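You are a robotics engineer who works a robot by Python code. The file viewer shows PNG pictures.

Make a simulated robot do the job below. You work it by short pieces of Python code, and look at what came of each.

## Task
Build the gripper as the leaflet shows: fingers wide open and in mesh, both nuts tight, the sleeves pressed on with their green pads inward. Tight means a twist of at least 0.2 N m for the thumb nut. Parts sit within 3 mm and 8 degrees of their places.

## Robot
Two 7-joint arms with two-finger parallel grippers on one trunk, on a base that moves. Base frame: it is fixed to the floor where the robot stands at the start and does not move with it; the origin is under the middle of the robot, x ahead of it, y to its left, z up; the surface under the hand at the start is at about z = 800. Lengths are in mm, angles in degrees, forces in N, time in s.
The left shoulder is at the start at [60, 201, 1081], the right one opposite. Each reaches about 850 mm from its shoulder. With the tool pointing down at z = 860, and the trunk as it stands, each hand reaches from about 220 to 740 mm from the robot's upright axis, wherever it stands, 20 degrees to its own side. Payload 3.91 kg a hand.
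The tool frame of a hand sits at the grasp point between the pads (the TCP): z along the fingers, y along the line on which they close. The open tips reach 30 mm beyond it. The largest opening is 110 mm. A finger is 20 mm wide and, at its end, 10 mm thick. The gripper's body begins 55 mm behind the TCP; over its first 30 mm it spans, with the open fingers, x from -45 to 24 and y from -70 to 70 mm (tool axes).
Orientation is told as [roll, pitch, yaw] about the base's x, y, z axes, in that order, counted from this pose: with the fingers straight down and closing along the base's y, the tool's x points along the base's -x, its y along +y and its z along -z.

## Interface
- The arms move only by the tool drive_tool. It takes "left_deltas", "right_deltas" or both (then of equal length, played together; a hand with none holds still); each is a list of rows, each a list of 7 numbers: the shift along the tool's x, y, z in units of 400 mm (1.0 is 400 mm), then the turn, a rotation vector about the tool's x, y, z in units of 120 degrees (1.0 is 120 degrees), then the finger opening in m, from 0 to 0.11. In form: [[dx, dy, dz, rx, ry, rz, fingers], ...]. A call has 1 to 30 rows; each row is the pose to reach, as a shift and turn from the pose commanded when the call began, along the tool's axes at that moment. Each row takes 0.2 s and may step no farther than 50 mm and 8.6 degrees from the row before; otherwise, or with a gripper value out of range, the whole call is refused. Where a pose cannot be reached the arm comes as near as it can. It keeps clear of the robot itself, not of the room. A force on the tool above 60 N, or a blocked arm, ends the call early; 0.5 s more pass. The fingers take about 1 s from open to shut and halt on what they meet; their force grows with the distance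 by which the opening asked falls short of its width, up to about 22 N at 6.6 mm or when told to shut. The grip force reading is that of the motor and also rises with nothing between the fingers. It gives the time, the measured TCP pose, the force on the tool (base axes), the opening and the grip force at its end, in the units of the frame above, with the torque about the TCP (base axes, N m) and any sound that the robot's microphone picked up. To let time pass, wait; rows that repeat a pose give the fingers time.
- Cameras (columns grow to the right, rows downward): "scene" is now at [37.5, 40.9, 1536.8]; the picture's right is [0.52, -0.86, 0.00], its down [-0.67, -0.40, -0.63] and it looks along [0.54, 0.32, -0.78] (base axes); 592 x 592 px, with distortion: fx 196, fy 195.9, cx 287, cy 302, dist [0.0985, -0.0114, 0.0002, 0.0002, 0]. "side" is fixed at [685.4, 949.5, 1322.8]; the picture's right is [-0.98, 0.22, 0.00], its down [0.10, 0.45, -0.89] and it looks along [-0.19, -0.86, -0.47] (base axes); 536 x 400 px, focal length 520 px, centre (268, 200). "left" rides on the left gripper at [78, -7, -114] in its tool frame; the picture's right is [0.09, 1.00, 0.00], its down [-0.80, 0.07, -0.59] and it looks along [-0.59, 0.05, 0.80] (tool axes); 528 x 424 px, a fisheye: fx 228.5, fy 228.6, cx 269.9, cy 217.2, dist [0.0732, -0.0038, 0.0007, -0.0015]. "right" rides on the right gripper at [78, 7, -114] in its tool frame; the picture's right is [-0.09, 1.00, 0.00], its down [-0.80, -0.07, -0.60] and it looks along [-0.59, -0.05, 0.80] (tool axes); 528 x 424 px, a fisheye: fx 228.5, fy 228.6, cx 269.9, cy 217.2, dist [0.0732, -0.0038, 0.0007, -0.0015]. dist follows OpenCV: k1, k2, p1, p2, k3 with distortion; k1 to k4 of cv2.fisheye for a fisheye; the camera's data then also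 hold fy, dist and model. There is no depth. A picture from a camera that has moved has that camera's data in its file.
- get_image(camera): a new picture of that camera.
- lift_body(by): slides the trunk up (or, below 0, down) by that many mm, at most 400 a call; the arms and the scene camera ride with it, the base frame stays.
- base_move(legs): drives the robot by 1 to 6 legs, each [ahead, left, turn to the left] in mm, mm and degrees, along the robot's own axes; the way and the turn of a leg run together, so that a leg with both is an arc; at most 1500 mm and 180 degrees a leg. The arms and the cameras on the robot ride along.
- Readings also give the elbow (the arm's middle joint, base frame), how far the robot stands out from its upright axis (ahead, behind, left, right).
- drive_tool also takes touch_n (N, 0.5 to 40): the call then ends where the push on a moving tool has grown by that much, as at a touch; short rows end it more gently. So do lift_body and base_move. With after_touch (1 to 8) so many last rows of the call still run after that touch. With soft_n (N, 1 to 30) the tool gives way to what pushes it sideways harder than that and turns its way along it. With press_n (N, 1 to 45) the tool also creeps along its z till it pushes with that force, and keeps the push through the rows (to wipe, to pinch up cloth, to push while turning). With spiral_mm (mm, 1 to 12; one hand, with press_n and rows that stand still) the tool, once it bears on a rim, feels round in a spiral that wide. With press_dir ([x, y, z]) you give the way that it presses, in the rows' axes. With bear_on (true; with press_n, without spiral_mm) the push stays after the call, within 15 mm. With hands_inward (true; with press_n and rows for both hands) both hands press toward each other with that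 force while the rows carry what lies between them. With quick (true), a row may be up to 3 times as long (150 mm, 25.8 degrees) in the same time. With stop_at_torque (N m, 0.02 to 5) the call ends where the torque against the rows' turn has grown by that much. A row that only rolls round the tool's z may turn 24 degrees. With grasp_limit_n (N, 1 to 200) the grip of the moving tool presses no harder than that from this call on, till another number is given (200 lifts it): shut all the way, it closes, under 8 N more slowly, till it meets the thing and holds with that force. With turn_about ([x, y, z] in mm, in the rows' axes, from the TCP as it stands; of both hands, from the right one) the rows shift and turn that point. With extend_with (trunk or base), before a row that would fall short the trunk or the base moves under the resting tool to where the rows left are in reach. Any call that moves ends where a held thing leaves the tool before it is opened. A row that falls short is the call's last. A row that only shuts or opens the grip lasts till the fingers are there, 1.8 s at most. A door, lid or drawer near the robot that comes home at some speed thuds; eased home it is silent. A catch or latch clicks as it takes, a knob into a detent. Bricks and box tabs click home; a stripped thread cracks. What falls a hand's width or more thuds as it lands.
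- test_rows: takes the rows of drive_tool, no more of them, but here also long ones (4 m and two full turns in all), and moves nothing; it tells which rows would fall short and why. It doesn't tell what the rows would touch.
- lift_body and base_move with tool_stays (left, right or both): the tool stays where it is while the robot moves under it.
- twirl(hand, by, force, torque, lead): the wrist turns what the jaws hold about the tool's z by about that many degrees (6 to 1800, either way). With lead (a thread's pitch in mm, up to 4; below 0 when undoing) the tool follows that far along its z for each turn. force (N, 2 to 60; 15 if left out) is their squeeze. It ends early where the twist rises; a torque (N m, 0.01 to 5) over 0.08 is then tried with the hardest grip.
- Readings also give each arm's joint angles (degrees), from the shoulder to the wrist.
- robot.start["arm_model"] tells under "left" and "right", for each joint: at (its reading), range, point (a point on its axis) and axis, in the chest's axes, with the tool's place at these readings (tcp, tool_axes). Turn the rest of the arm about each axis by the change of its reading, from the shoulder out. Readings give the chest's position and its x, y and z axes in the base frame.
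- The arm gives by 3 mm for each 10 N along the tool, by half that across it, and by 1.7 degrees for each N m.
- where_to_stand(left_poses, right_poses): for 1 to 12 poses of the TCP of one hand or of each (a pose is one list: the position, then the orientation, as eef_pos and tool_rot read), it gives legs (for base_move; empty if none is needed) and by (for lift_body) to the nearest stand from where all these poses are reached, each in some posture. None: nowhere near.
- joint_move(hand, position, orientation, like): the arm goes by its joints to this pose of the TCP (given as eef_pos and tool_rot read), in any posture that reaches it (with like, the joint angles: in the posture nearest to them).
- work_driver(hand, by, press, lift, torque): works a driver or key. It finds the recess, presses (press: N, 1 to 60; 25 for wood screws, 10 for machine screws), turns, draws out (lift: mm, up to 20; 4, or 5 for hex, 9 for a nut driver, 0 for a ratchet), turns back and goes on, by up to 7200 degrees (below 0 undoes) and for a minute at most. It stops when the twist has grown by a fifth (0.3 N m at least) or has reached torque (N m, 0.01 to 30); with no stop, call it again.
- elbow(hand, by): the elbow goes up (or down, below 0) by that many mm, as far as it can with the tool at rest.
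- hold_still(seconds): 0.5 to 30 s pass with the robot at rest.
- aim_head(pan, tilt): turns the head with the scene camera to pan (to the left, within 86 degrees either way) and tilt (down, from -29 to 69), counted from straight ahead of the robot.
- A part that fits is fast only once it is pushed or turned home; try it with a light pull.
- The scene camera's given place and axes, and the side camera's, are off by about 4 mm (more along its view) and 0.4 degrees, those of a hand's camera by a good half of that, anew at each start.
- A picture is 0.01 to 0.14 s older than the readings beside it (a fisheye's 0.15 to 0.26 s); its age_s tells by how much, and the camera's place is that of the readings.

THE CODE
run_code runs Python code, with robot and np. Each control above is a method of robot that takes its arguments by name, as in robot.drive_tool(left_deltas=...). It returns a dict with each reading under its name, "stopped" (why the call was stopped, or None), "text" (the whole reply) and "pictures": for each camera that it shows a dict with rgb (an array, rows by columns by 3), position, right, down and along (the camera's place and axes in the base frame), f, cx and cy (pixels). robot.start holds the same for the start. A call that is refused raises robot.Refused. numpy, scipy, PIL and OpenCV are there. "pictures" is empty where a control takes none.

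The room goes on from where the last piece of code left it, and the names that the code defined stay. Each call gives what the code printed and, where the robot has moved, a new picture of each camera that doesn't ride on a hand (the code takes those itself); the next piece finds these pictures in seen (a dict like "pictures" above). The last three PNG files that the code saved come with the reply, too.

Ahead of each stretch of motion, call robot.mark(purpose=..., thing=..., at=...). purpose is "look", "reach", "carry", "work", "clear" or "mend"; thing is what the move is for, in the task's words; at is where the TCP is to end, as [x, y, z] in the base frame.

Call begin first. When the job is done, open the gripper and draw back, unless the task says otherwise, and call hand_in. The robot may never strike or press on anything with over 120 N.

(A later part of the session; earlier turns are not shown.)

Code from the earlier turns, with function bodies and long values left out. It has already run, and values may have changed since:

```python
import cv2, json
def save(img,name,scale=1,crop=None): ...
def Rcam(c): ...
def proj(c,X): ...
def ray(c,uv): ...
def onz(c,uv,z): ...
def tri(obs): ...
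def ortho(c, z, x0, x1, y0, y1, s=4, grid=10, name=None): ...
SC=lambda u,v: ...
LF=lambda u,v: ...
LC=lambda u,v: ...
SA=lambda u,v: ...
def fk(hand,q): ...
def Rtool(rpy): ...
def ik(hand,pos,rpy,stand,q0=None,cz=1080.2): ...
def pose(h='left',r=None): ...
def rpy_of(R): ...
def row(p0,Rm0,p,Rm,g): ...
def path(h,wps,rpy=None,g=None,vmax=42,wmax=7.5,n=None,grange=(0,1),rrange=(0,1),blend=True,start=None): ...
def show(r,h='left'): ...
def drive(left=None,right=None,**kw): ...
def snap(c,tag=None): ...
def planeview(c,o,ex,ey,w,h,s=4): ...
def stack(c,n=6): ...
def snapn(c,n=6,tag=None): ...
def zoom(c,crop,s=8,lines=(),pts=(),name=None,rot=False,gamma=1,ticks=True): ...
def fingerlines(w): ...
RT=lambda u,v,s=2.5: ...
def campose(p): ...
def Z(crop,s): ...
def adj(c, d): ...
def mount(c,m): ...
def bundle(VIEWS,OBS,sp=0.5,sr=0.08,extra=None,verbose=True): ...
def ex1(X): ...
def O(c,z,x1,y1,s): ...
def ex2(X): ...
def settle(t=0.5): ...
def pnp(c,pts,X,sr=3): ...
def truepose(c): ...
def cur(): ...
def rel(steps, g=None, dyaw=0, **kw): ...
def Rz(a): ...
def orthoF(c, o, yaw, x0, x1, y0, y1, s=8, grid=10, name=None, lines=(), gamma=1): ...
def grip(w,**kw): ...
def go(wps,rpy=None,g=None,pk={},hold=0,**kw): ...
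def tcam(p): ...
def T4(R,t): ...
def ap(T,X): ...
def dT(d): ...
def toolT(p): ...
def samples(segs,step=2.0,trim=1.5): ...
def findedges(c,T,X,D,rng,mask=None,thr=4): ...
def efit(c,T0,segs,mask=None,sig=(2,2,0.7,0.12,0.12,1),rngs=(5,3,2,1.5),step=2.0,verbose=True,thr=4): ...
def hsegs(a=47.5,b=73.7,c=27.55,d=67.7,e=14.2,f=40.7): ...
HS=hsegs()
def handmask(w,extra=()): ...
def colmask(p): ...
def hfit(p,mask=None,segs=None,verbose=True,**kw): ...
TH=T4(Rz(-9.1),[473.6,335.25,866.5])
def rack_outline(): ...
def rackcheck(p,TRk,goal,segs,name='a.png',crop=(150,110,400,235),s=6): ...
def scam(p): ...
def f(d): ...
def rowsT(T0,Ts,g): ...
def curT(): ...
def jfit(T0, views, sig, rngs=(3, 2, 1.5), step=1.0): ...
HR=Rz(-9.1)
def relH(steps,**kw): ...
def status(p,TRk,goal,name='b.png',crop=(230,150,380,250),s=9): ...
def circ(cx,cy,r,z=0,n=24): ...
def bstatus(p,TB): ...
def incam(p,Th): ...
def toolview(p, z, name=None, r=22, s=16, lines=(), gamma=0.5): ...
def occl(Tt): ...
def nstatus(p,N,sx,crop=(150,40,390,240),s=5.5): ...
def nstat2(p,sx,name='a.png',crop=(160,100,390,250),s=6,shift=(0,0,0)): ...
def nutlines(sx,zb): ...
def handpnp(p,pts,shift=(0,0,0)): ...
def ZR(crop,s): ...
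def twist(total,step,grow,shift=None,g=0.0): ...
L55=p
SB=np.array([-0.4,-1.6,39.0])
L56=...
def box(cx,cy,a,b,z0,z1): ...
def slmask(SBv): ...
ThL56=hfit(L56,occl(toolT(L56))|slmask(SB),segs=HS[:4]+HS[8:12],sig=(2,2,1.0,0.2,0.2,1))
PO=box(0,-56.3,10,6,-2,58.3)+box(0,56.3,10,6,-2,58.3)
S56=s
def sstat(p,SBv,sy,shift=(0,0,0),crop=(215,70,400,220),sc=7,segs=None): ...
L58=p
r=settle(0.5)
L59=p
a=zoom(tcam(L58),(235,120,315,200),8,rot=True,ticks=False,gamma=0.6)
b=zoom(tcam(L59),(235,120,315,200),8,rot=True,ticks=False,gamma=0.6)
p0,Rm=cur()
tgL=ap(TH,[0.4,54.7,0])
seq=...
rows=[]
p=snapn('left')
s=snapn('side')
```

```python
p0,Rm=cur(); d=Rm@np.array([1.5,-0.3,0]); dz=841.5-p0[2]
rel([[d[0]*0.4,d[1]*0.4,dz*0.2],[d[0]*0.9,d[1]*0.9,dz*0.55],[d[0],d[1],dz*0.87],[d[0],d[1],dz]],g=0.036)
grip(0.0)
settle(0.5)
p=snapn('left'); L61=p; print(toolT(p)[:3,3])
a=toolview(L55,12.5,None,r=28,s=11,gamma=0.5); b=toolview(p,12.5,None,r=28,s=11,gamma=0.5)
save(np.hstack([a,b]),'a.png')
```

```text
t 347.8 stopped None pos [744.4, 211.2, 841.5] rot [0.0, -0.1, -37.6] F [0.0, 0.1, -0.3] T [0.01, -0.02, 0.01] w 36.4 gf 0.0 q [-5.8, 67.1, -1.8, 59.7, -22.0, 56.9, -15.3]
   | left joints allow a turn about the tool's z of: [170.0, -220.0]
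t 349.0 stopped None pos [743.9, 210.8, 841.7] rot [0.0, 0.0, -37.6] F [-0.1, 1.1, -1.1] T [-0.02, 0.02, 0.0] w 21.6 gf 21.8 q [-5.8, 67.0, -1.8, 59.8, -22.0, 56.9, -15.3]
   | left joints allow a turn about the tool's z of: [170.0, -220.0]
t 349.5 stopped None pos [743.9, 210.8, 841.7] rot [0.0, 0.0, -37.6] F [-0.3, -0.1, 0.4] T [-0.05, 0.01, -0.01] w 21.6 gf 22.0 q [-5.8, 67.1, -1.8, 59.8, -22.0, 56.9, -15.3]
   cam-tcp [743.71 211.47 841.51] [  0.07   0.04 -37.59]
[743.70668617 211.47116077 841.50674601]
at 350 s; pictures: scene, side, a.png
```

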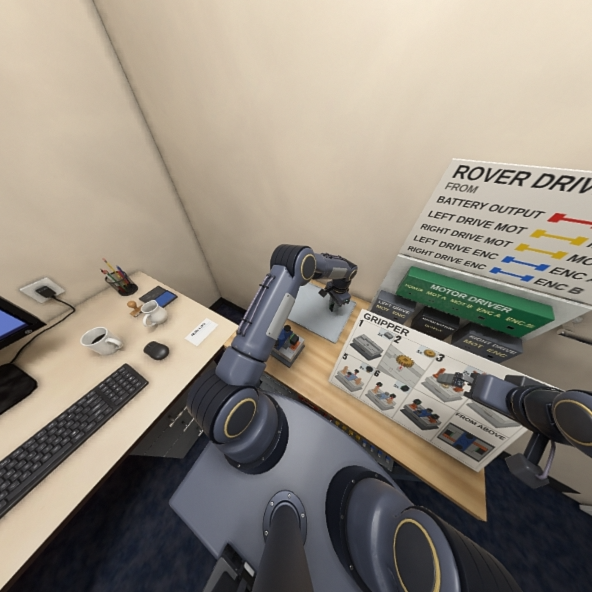

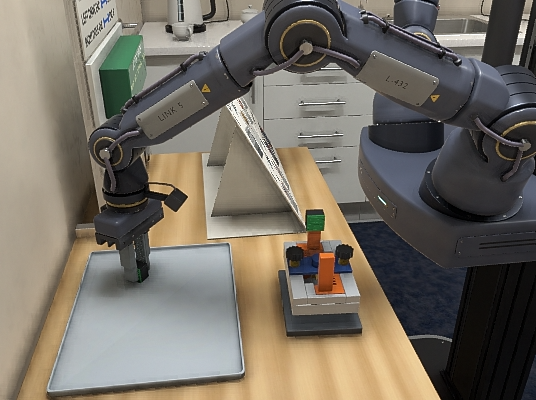

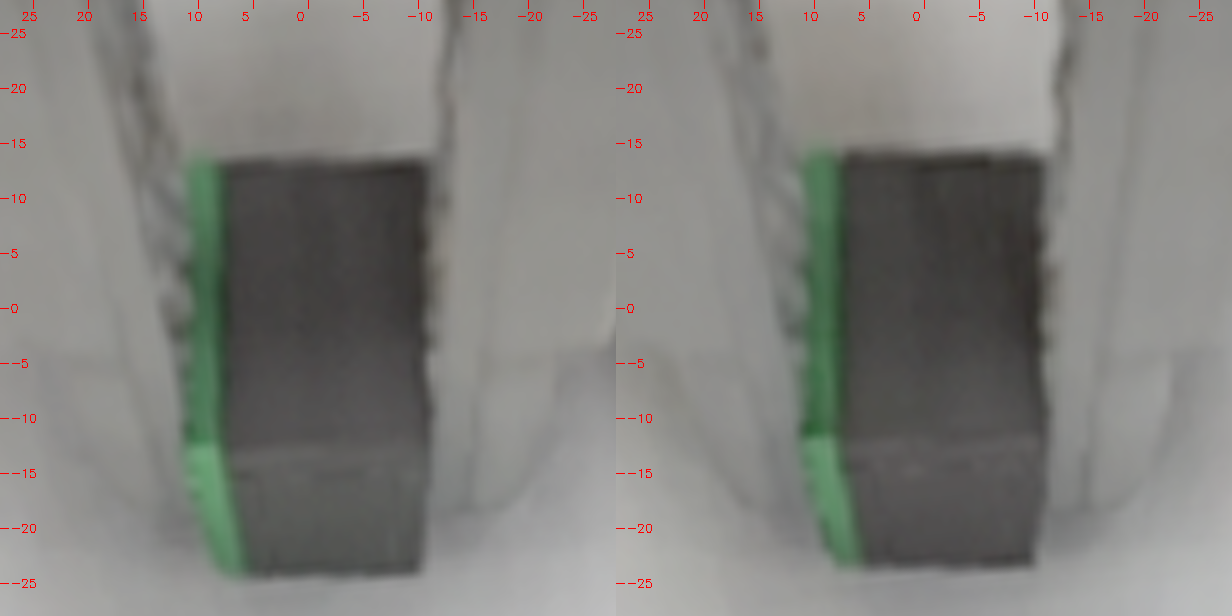

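```python
SA=np.array([-1.7,-1.6,39.2])
tg=ap(TH,[1.7,54.7,0]); print(tg)
robot.mark(purpose='carry',thing='second sleeve',at=[tg[0],tg[1],945])
wps=[[742,215,905],[620,325,985],[tg[0]+10,tg[1]-3,990],[tg[0],tg[1],976]]
rows=path('left',wps,[0,0,170.9],0.0,start=cur(),vmax=40,wmax=8.2,rrange=(0.06,0.97))
d=np.diff(np.array([[0]*7]+rows)[:,3:6],axis=0); print(len(rows),np.linalg.norm(d,axis=1).max()*120,rows[-1])
t=robot.test_rows(left_deltas=rows)['text']; print(t)
if 'every row' in t:
    drive(rows); settle(0.5)
    p=snapn('left'); L62=p; print(toolT(p)[:3,3])
    Th=sstat(p,SA,1)
    s=snapn('side'); Tt=TH@np.linalg.inv(Th)
    zoom(scam(s),(300,220,355,295),14,[ap(TH,l) for l in PO[6:7]+PO[8:12]]+[ap(Tt,l) for l in box(SA[0],SA[1]+1.5,13.3,10.8,SA[2]-26.5,SA[2])],name='c.png',ticks=False,gamma=0.7)
```

```text
[483.92984975 388.99266651 866.5       ]
25 8.121927603341211 [np.float64(0.7855622760430332), np.float64(-0.044028523328062376), np.float64(-0.33577214232772745), np.float64(-0.00022028423334843374), np.float64(-0.0008655591019126544), np.float64(1.2626210127719122), np.float64(0.0)]
every row is in reach
t 354.9 stopped None pos [484.1, 390.7, 974.7] rot [0.3, -0.1, 170.9] F [-0.4, 0.2, 0.3] T [0.02, 0.04, -0.03] w 21.6 gf 21.8 q [35.0, 11.5, 26.7, 121.6, -33.1, 49.9, -171.5]
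   | left joints allow a turn about the tool's z of: [0.0, -350.0]
t 355.4 stopped None pos [484.3, 390.7, 974.9] rot [0.2, -0.1, 170.9] F [0.1, 0.3, -0.7] T [-0.03, -0.01, 0.04] w 21.6 gf 21.8 q [35.0, 11.5, 26.7, 121.6, -33.1, 50.0, -171.4]
   cam-tcp [483.9  392.17 974.87] [ 2.600e-01 -1.200e-01  1.709e+02]
[483.89732898 392.17424116 974.86962842]
efit d [-1.84  0.95 -1.09 -0.06  0.38 -1.81] n 126 mad 0.48 per seg [(46, 0.12), (31, 0.01), (20, 0.08), (17, 0.18), None, (1, -0.92), (6, -1.11), (5, -0.64)]
sleeve bottom in H [-1.08 58.24 70.32] off post top [-1.08  1.94 12.02] tool rpy in H [   0.2     0.25 -178.2 ] true tcp [483.1 391.3 976. ]
at 355 s; pictures: scene, side, a.png, c.png
```

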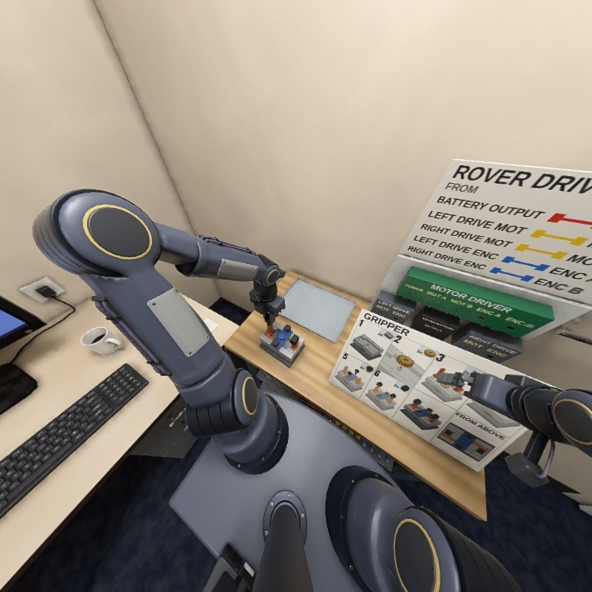

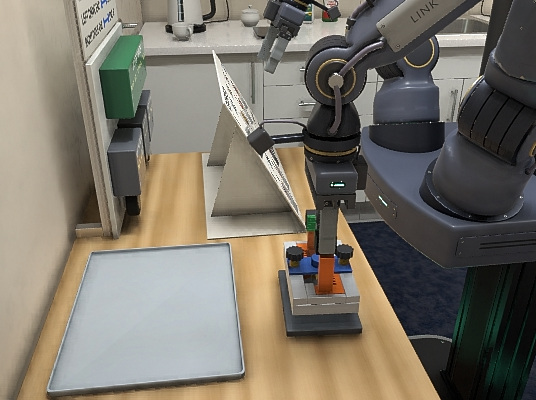

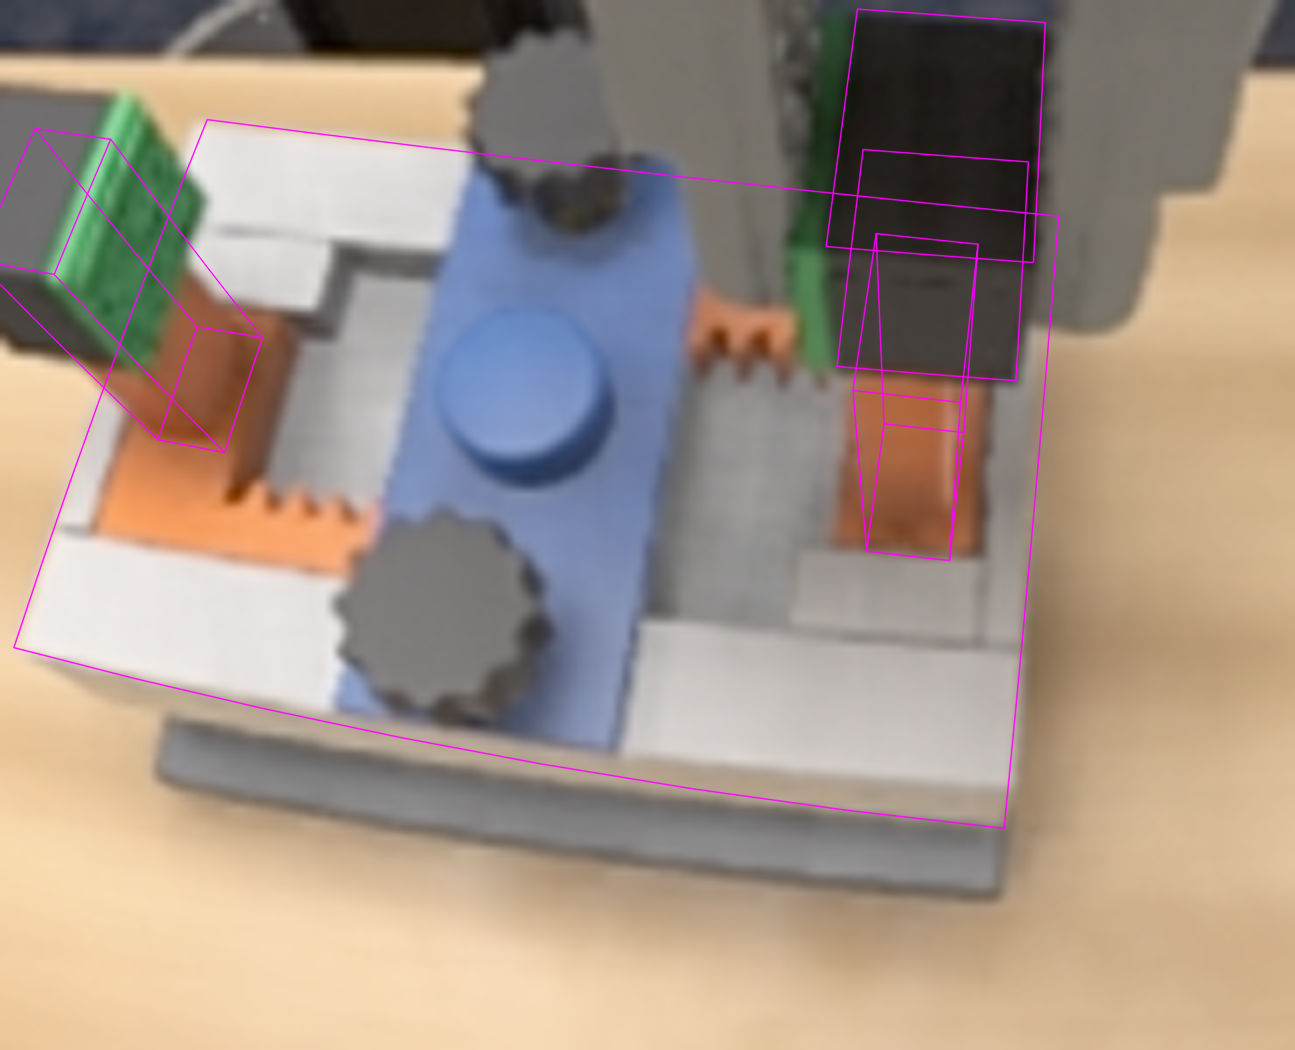

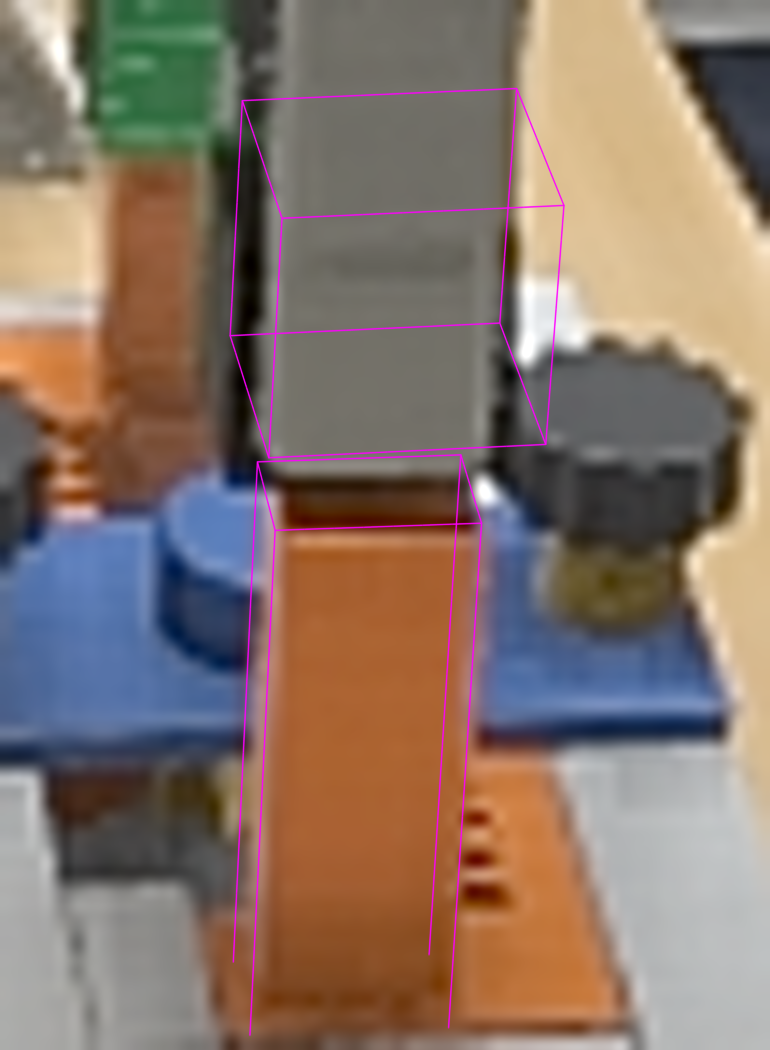

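```python
for sh in [(2.5,0,0),(4.5,-1,0),(3.3,-0.5,0)]:
    Th=sstat(L62,SA,1,shift=sh)
ThL62=Th; Tt=TH@np.linalg.inv(Th)
zoom(scam(s),(300,220,355,295),14,[ap(TH,l) for l in PO[6:7]+PO[8:12]]+[ap(Tt,l) for l in box(SA[0],SA[1]+1.5,13.3,10.8,SA[2]-26.5,SA[2])],name='c.png',ticks=False,gamma=0.7)
a=zoom(tcam(L62),(235,120,315,200),9,[ap(Th,l) for l in PO[6:]],rot=True,ticks=False,gamma=0.7); b=zoom(tcam(L62),(235,120,315,200),9,rot=True,ticks=False,gamma=0.7)
save(np.hstack([a,b]),'b.png')
```

```text
efit d [ 0.61  1.36 -1.16 -0.05  0.31 -1.83] n 126 mad 0.46 per seg [(46, 0.08), (31, 0.02), (20, 0.05), (17, 0.15), None, (1, -0.92), (6, -1.17), (5, -0.62)]
sleeve bottom in H [-1.01 58.24 70.38] off post top [-1.01  1.94 12.08] tool rpy in H [   0.21    0.19 -178.17] true tcp [483.2 391.3 976.1]
efit d [ 2.76  0.74 -1.33 -0.07  0.2  -1.94] n 130 mad 0.45 per seg [(49, 0.05), (31, 0.02), (20, -0.01), (16, 0.13), (2, -1.03), (1, -0.95), (6, -1.32), (5, -0.6)]
sleeve bottom in H [-1.   58.16 70.57] off post top [-1.    1.86 12.27] tool rpy in H [ 1.9000e-01  8.0000e-02 -1.7806e+02] true tcp [483.3 391.2 976.3]
efit d [ 1.47  0.99 -1.26 -0.07  0.27 -1.86] n 128 mad 0.47 per seg [(46, 0.05), (32, 0.05), (20, 0.01), (17, 0.14), (1, -1.77), (1, -0.94), (6, -1.22), (5, -0.63)]
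sleeve bottom in H [-0.98 58.22 70.5 ] off post top [-0.98  1.92 12.2 ] tool rpy in H [ 1.9000e-01  1.4000e-01 -1.7814e+02] true tcp [483.2 391.2 976.2]
at 355 s; pictures: a.png, c.png, b.png
```

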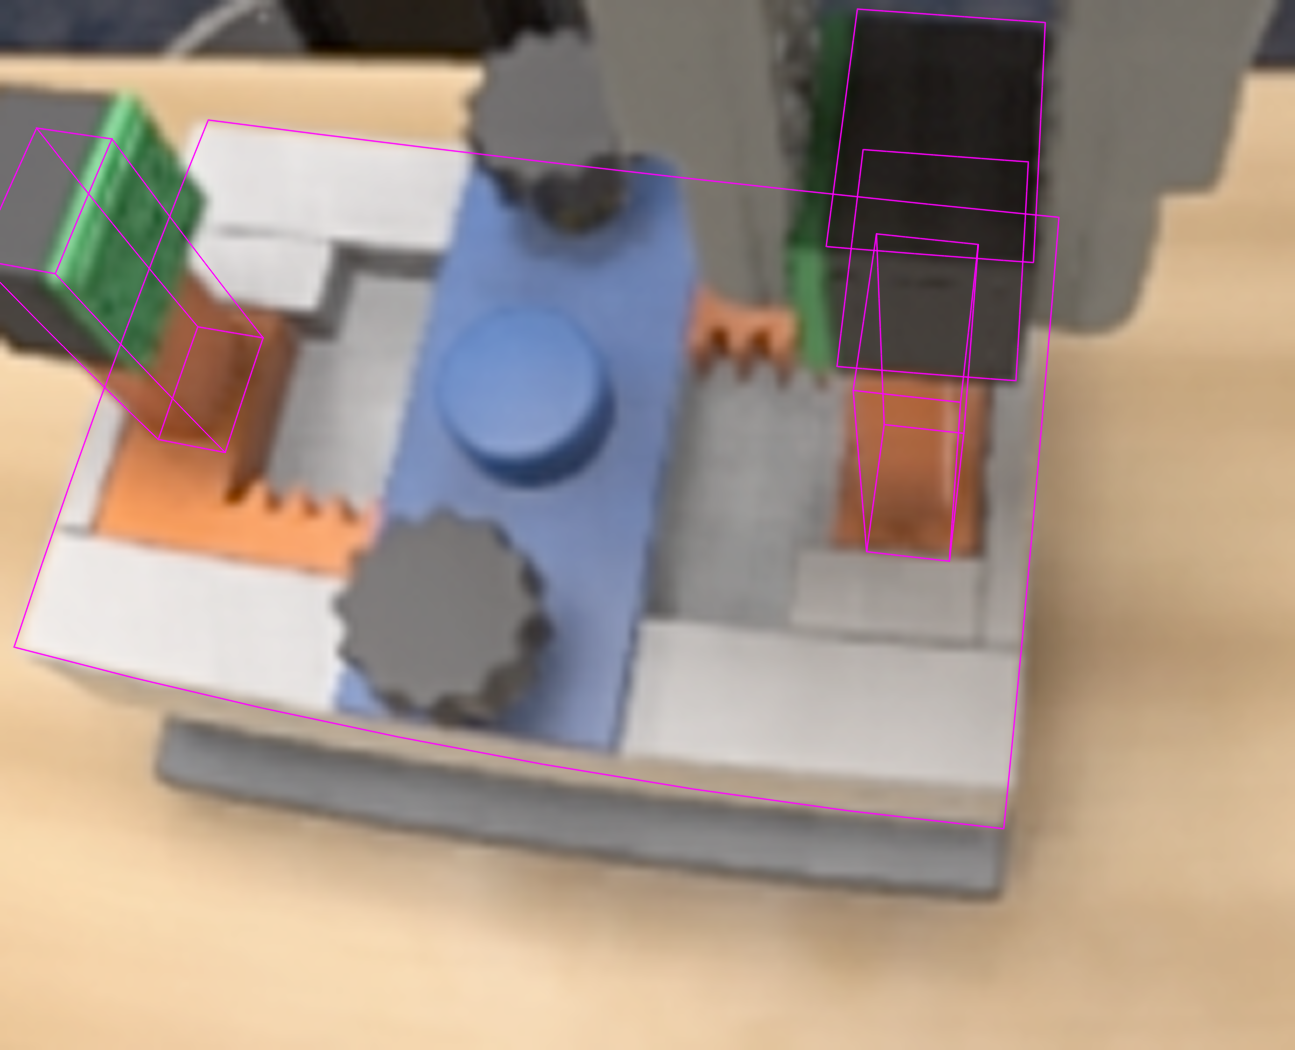

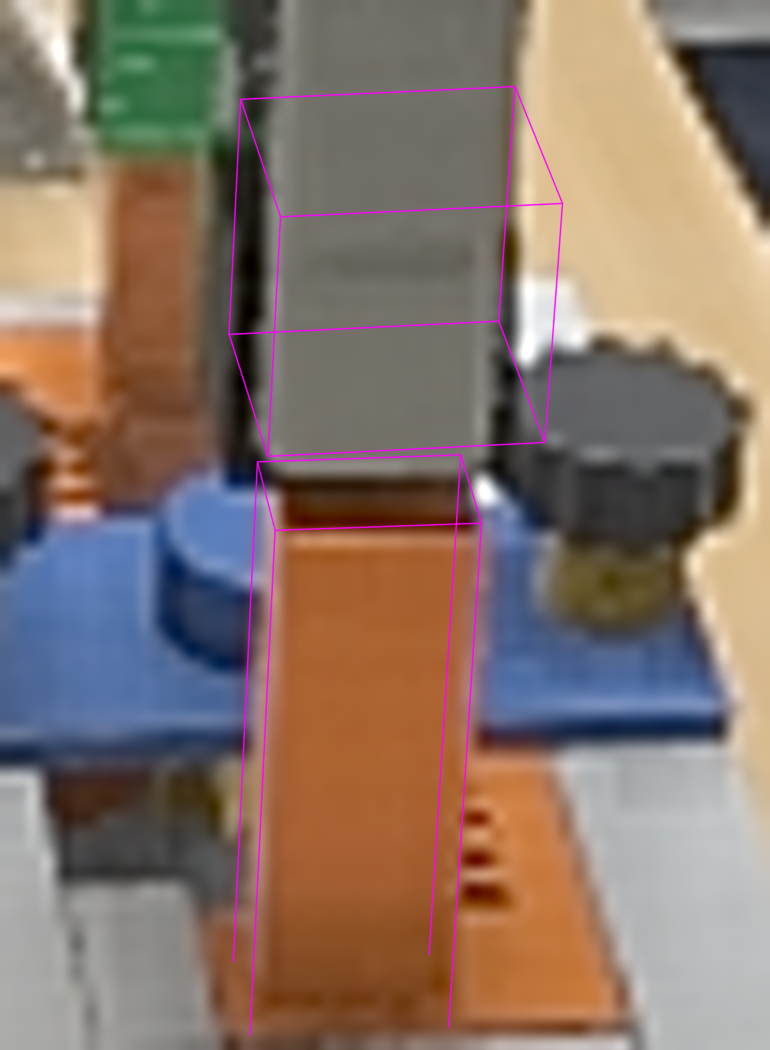

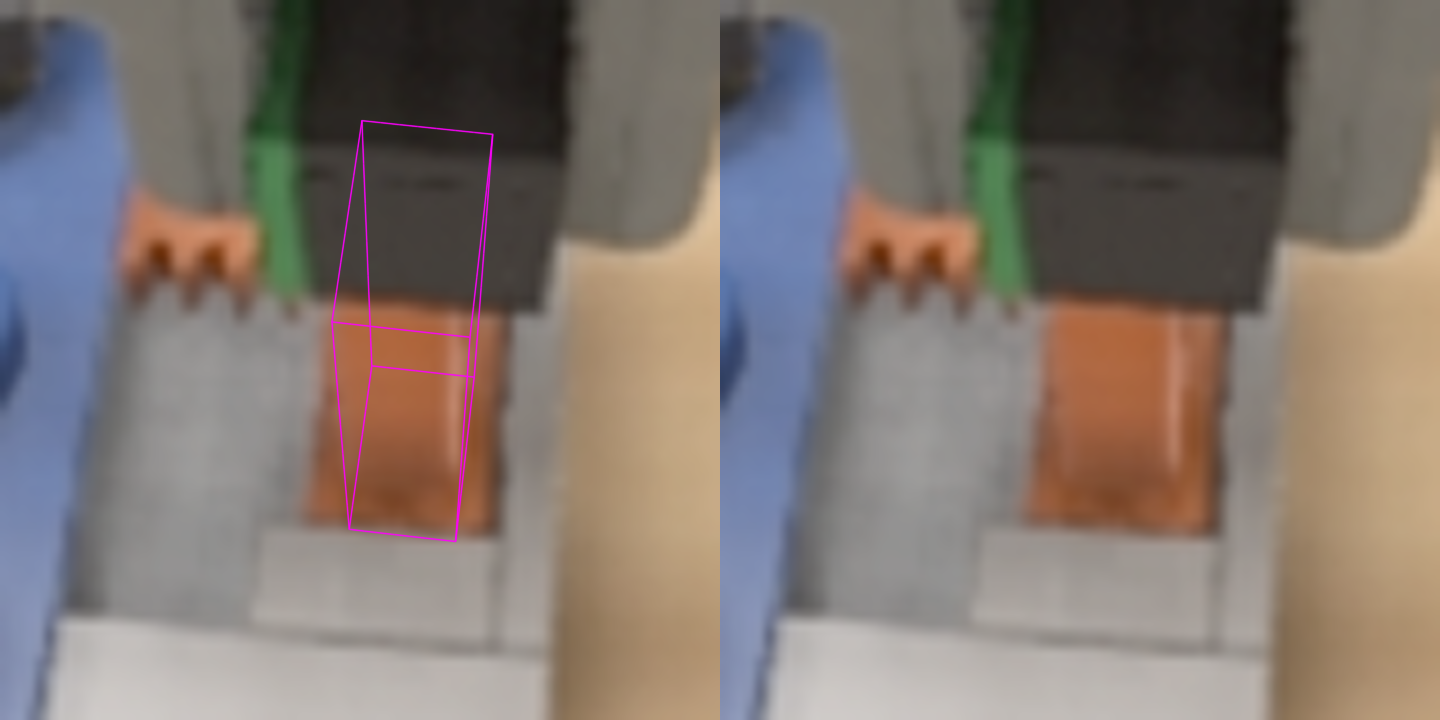

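```python
def d2p(x,y,crop=(215,70,400,220),sc=7): return (crop[2]-(x+.5)/sc-.5, crop[3]-(y+.5)/sc-.5)
T0=handpnp(L62,[([47.5,-73.7,0],d2p(15,648)),([47.5,73.7,0],d2p(1008,790)),([-47.5,-73.7,0],d2p(203,122))])
def sfit(p,T0,SBv,sy,crop=(215,70,400,220),sc=7):
    Tt=TH@np.linalg.inv(T0)
    msk=occl(Tt)|slmask(SBv)|handmask(p['w'])|colmask(p)
    Th=efit(tcam(p),T0,HS[:4]+HS[8:12],msk,sig=(2,2,1.0,0.2,0.2,0.6),rngs=(1.8,1.5,1.2))
    Ti=np.linalg.inv(Th); q=ap(Ti,SBv)
    print('sleeve bottom in H',np.round(q,2),'off post top',np.round(q-[0,sy*56.3,58.3],2),'tool rpy in H',np.round(rpy_of(Ti[:3,:3]),2),'true tcp',np.round((TH@Ti)[:3,3],1))
    zoom(tcam(p),crop,sc,[ap(Th,l) for l in PO+HS[:4]]+box(SBv[0],SBv[1],13.3,9.3,SBv[2]-26.5,SBv[2])[:2],name='a.png',rot=True,ticks=False,gamma=0.7)
    return Th
Th=ThL62=sfit(L62,T0,SA,1); Tt=TH@np.linalg.inv(Th)
zoom(scam(s),(300,220,355,295),14,[ap(TH,l) for l in PO[6:7]+PO[8:12]]+[ap(Tt,l) for l in box(SA[0],SA[1]+1.5,13.3,10.8,SA[2]-26.5,SA[2])],name='c.png',ticks=False,gamma=0.7)
a=zoom(tcam(L62),(235,120,315,200),9,[ap(Th,l) for l in PO[6:]],rot=True,ticks=False,gamma=0.7); b=zoom(tcam(L56),(235,120,315,200),9,[ap(ThL56,l) for l in PO[:6]],rot=True,ticks=False,gamma=0.7)
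save(np.hstack([a,b]),'b.png')
```

```text
pnp [-4.54 -0.12 -2.05  0.13 -0.21 -0.06] [-0.5  0.3 -0.1 -0.3  0.7  0.2]
efit d [ 0.1   0.27  0.71 -0.07 -0.26  0.57] n 123 mad 0.11 per seg [(46, 0.04), (28, 0.05), (22, 0.09), (15, -0.08), None, None, (6, -0.01), (6, -0.64)]
sleeve bottom in H [ 4.94 59.14 70.42] off post top [ 4.94  2.84 12.12] tool rpy in H [  0.31  -0.6  179.49] true tcp [489.7 391.1 976.1]
at 355 s; pictures: a.png, c.png, b.png
```

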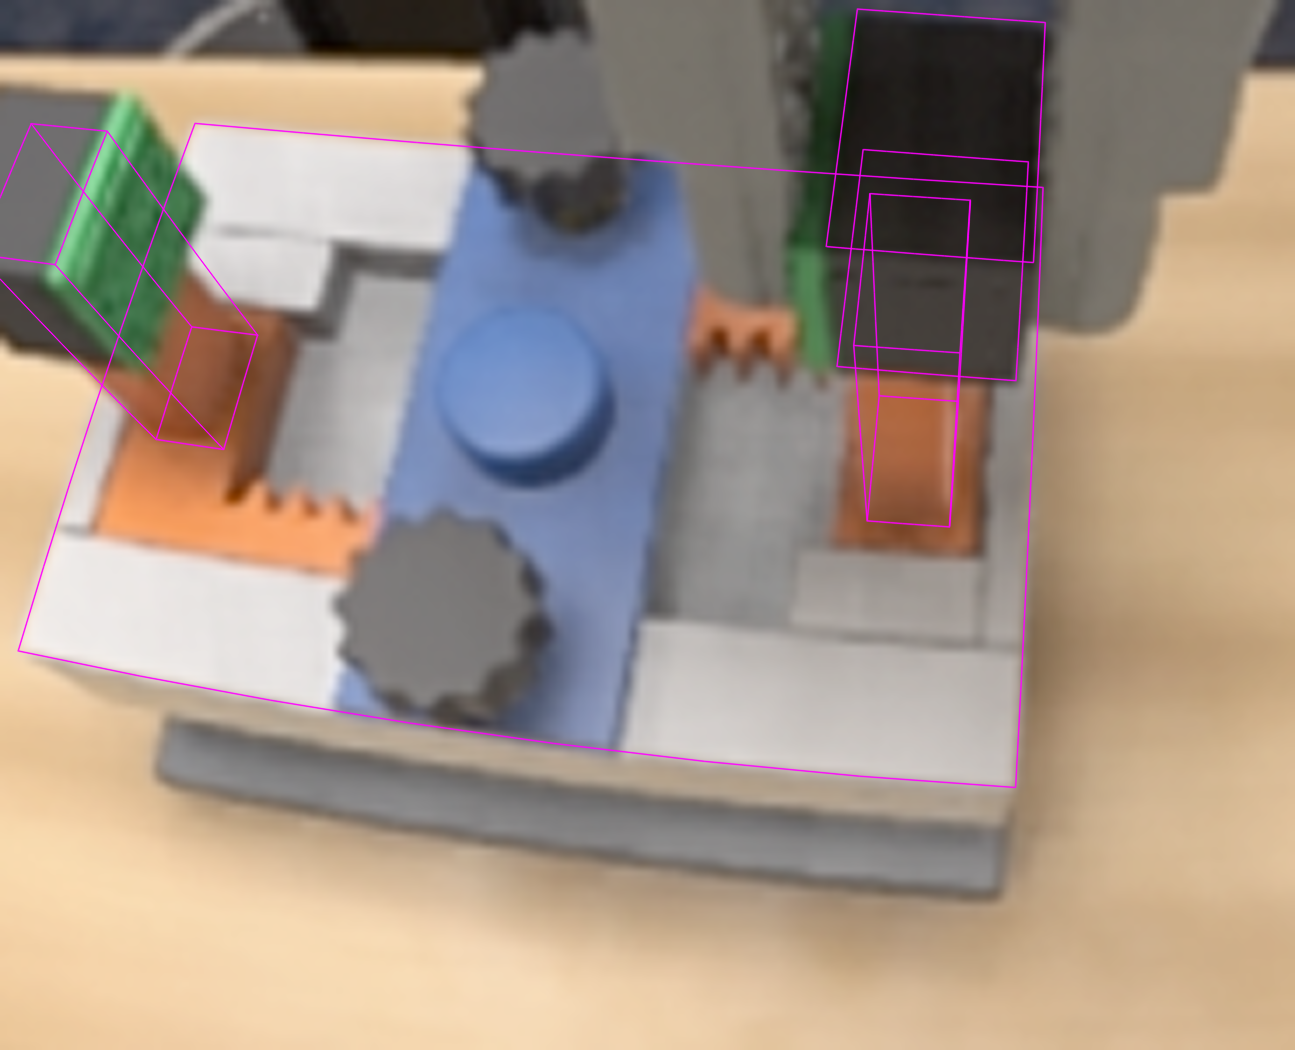

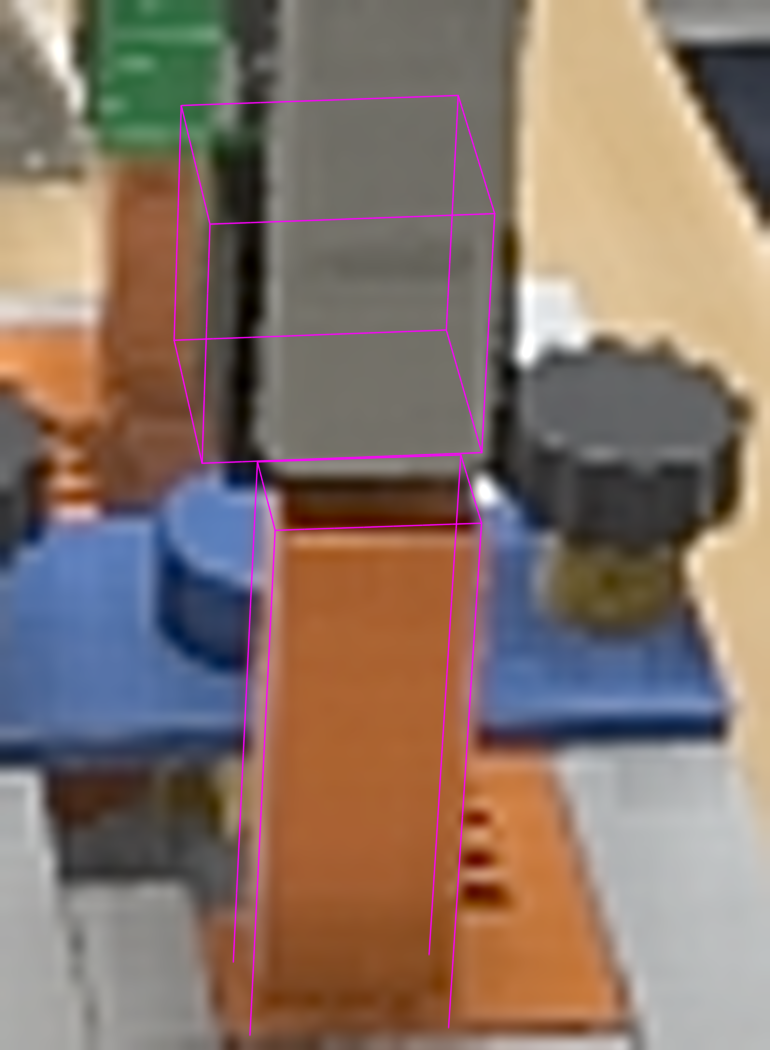

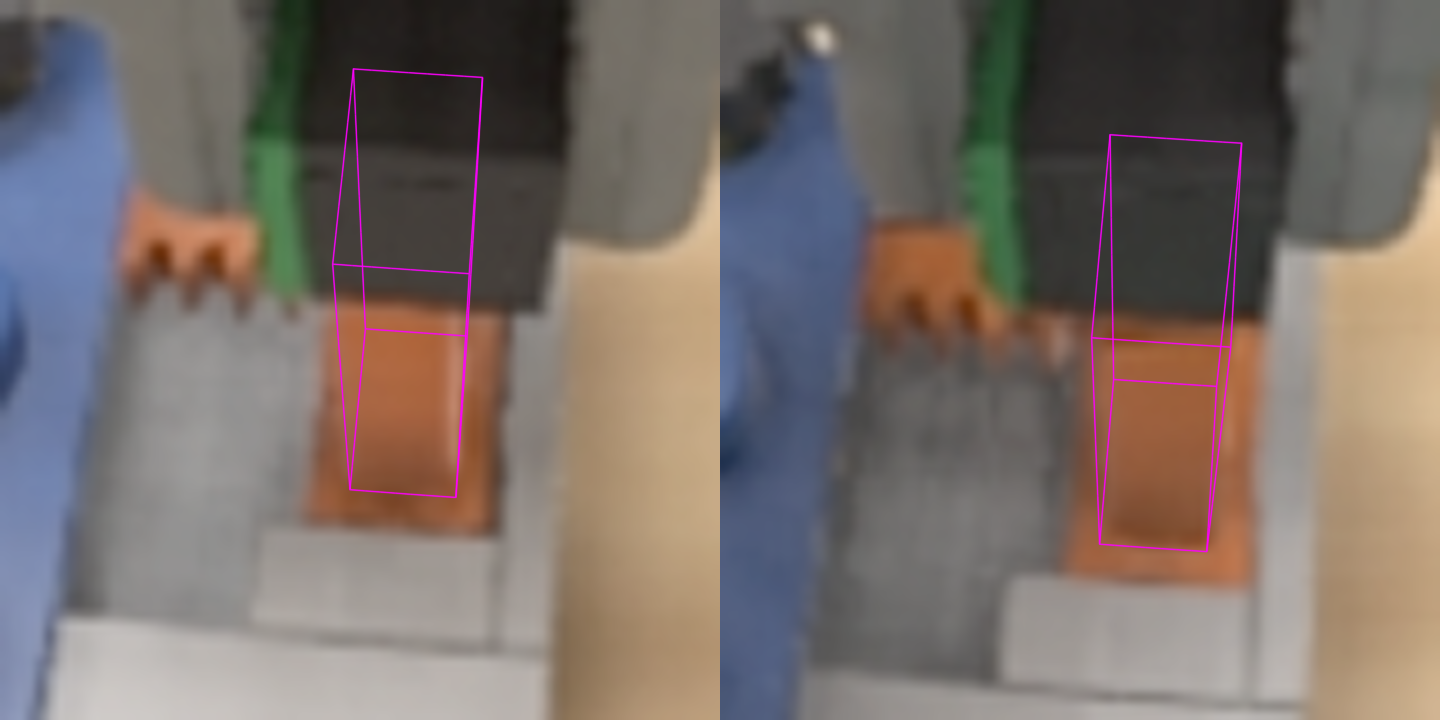

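```python
S62=s
def prof_side(S,Tt,ysign,ztool,name=None):
    # brightness across the outer face of the finger nearest the side camera, against tool x
    xs=np.arange(-22,22.01,0.25); out=[]
    for z in ztool:
        X=ap(Tt,np.c_[xs,np.full_like(xs,ysign*20.8),np.full_like(xs,z)])
        uv=proj(scam(S),X).astype(np.float32)
        out.append(cv2.remap(S['rgb'].astype(np.float32),uv[None,:,0],uv[None,:,1],cv2.INTER_CUBIC)[0])
    return xs,np.array(out)
ims=[]
for S,Th_,ys in [(S56,ThL56,1),(S62,ThL62,-1)]:
    Tt=TH@np.linalg.inv(Th_)
    xs,o=prof_side(S,Tt,ys,np.arange(-50,60,0.25))
    im=np.clip(255*(np.clip(o,0,255)/255)**0.7,0,255).astype(np.uint8); im=cv2.resize(im,None,fx=3,fy=2.5)
    for x in (-10,10): c_=int((x+22)*4*3+1); im[::6,c_]=(255,0,255)
    for z in (30,): im[int((z+50)*4*2.5),::4]=(255,0,255)
    ims.append(im)
save(np.hstack(ims),'a.png')
```

```text
at 355 s; pictures: a.png
```

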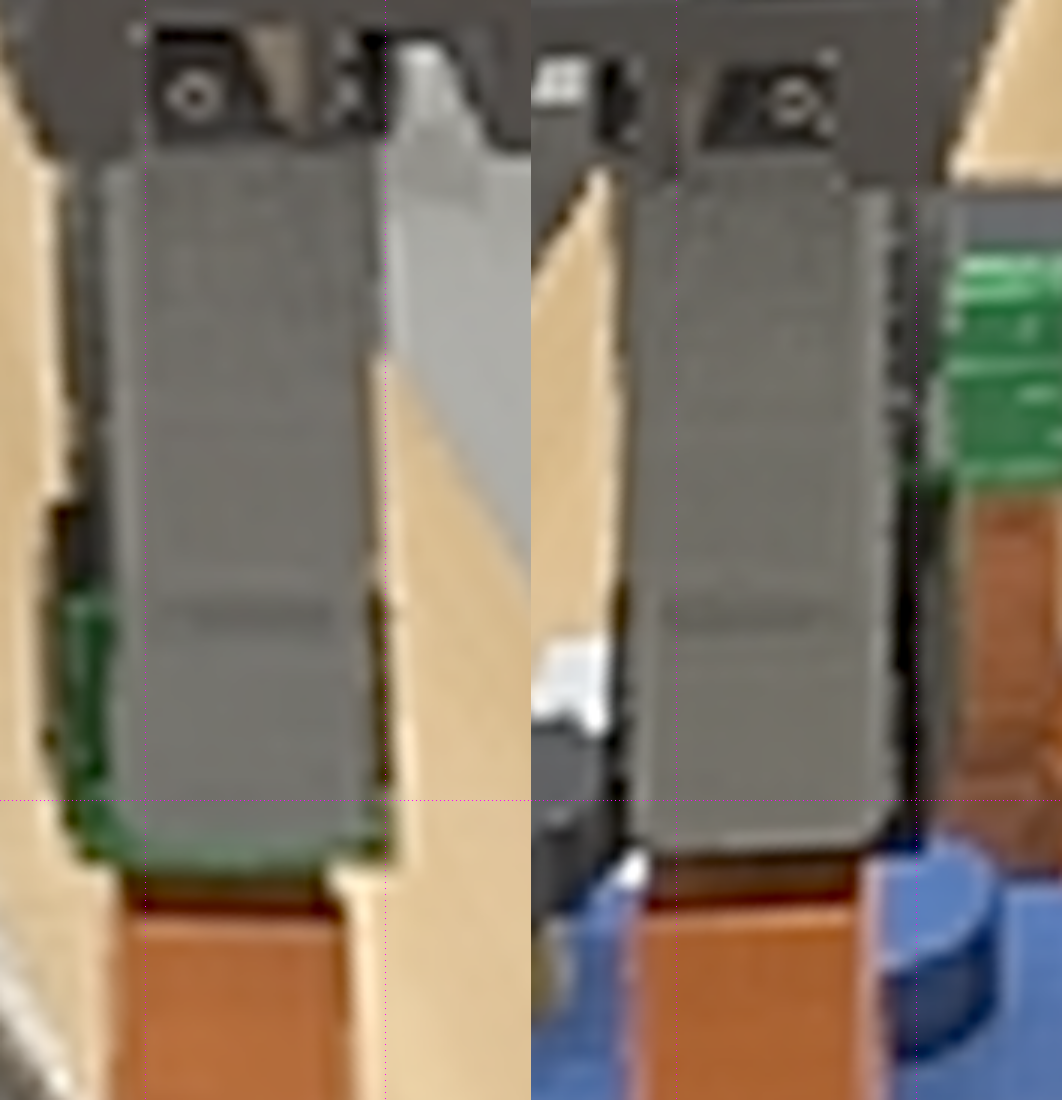

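```python
c=[-3.1,-2.7]
p0,Rm=cur()
steps=[[c[0]*0.35,c[1]*0.35,-1.2,0.1],[c[0]*0.8,c[1]*0.8,-3.5,0.3],[c[0],c[1],-6,0.4]]
rows=[row(p0,Rm,p0+HR@np.array(q[:3]),Rz(q[3])@Rm,0.0) for q in steps+[[c[0],c[1],-34,0.4]]]
t=robot.test_rows(left_deltas=rows)['text']; print(t)
if 'every row' in t:
    relH(steps,g=0.0); settle(0.5)
    p=snapn('left'); L63=p
    T0=np.linalg.inv(toolT(p))@toolT(L62)@ThL62
    Th=ThL63=sfit(p,T0,SA,1); Tt=TH@np.linalg.inv(Th)
    s=S63=snapn('side')
    zoom(scam(s),(300,220,355,295),14,[ap(TH,l) for l in PO[6:7]+PO[8:12]]+[ap(Tt,l) for l in box(SA[0],SA[1]+1.5,13.3,10.8,SA[2]-26.5,SA[2])],name='c.png',ticks=False,gamma=0.7)
    a=zoom(tcam(p),(235,120,315,200),9,[ap(Th,l) for l in PO[6:]],rot=True,ticks=False,gamma=0.7); b=zoom(tcam(p),(235,120,315,200),9,rot=True,ticks=False,gamma=0.7)
    save(np.hstack([a,b]),'b.png')
```

```text
every row is in reach
t 356.3 stopped None pos [480.8, 389.0, 969.5] rot [0.2, 0.0, 170.9] F [0.0, -0.2, -0.7] T [0.04, -0.01, 0.0] w 21.6 gf 21.9 q [34.9, 11.8, 26.4, 122.8, -34.0, 48.6, -170.4]
   | left joints allow a turn about the tool's z of: [0.0, -350.0]
t 356.8 stopped None pos [480.6, 389.0, 969.6] rot [0.2, -0.1, 170.9] F [0.5, -0.3, -1.1] T [0.01, -0.01, 0.0] w 21.6 gf 22.0 q [34.9, 11.8, 26.4, 122.8, -34.0, 48.6, -170.5]
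   cam-tcp [480.12 390.43 969.06] [ 2.3000e-01 -1.2000e-01  1.7086e+02]
efit d [ 0.17 -0.09  0.38 -0.04 -0.1  -0.04] n 121 mad 0.11 per seg [(47, 0.04), (24, -0.03), (22, 0.04), (15, -0.07), (1, -1.02), None, (6, -0.01), (6, -0.11)]
sleeve bottom in H [ 1.32 56.92 64.3 ] off post top [1.32 0.62 6.  ] tool rpy in H [  0.24  -0.69 179.49] true tcp [485.8 389.5 970. ]
at 357 s; pictures: scene, side, a.png, c.png, b.png
```

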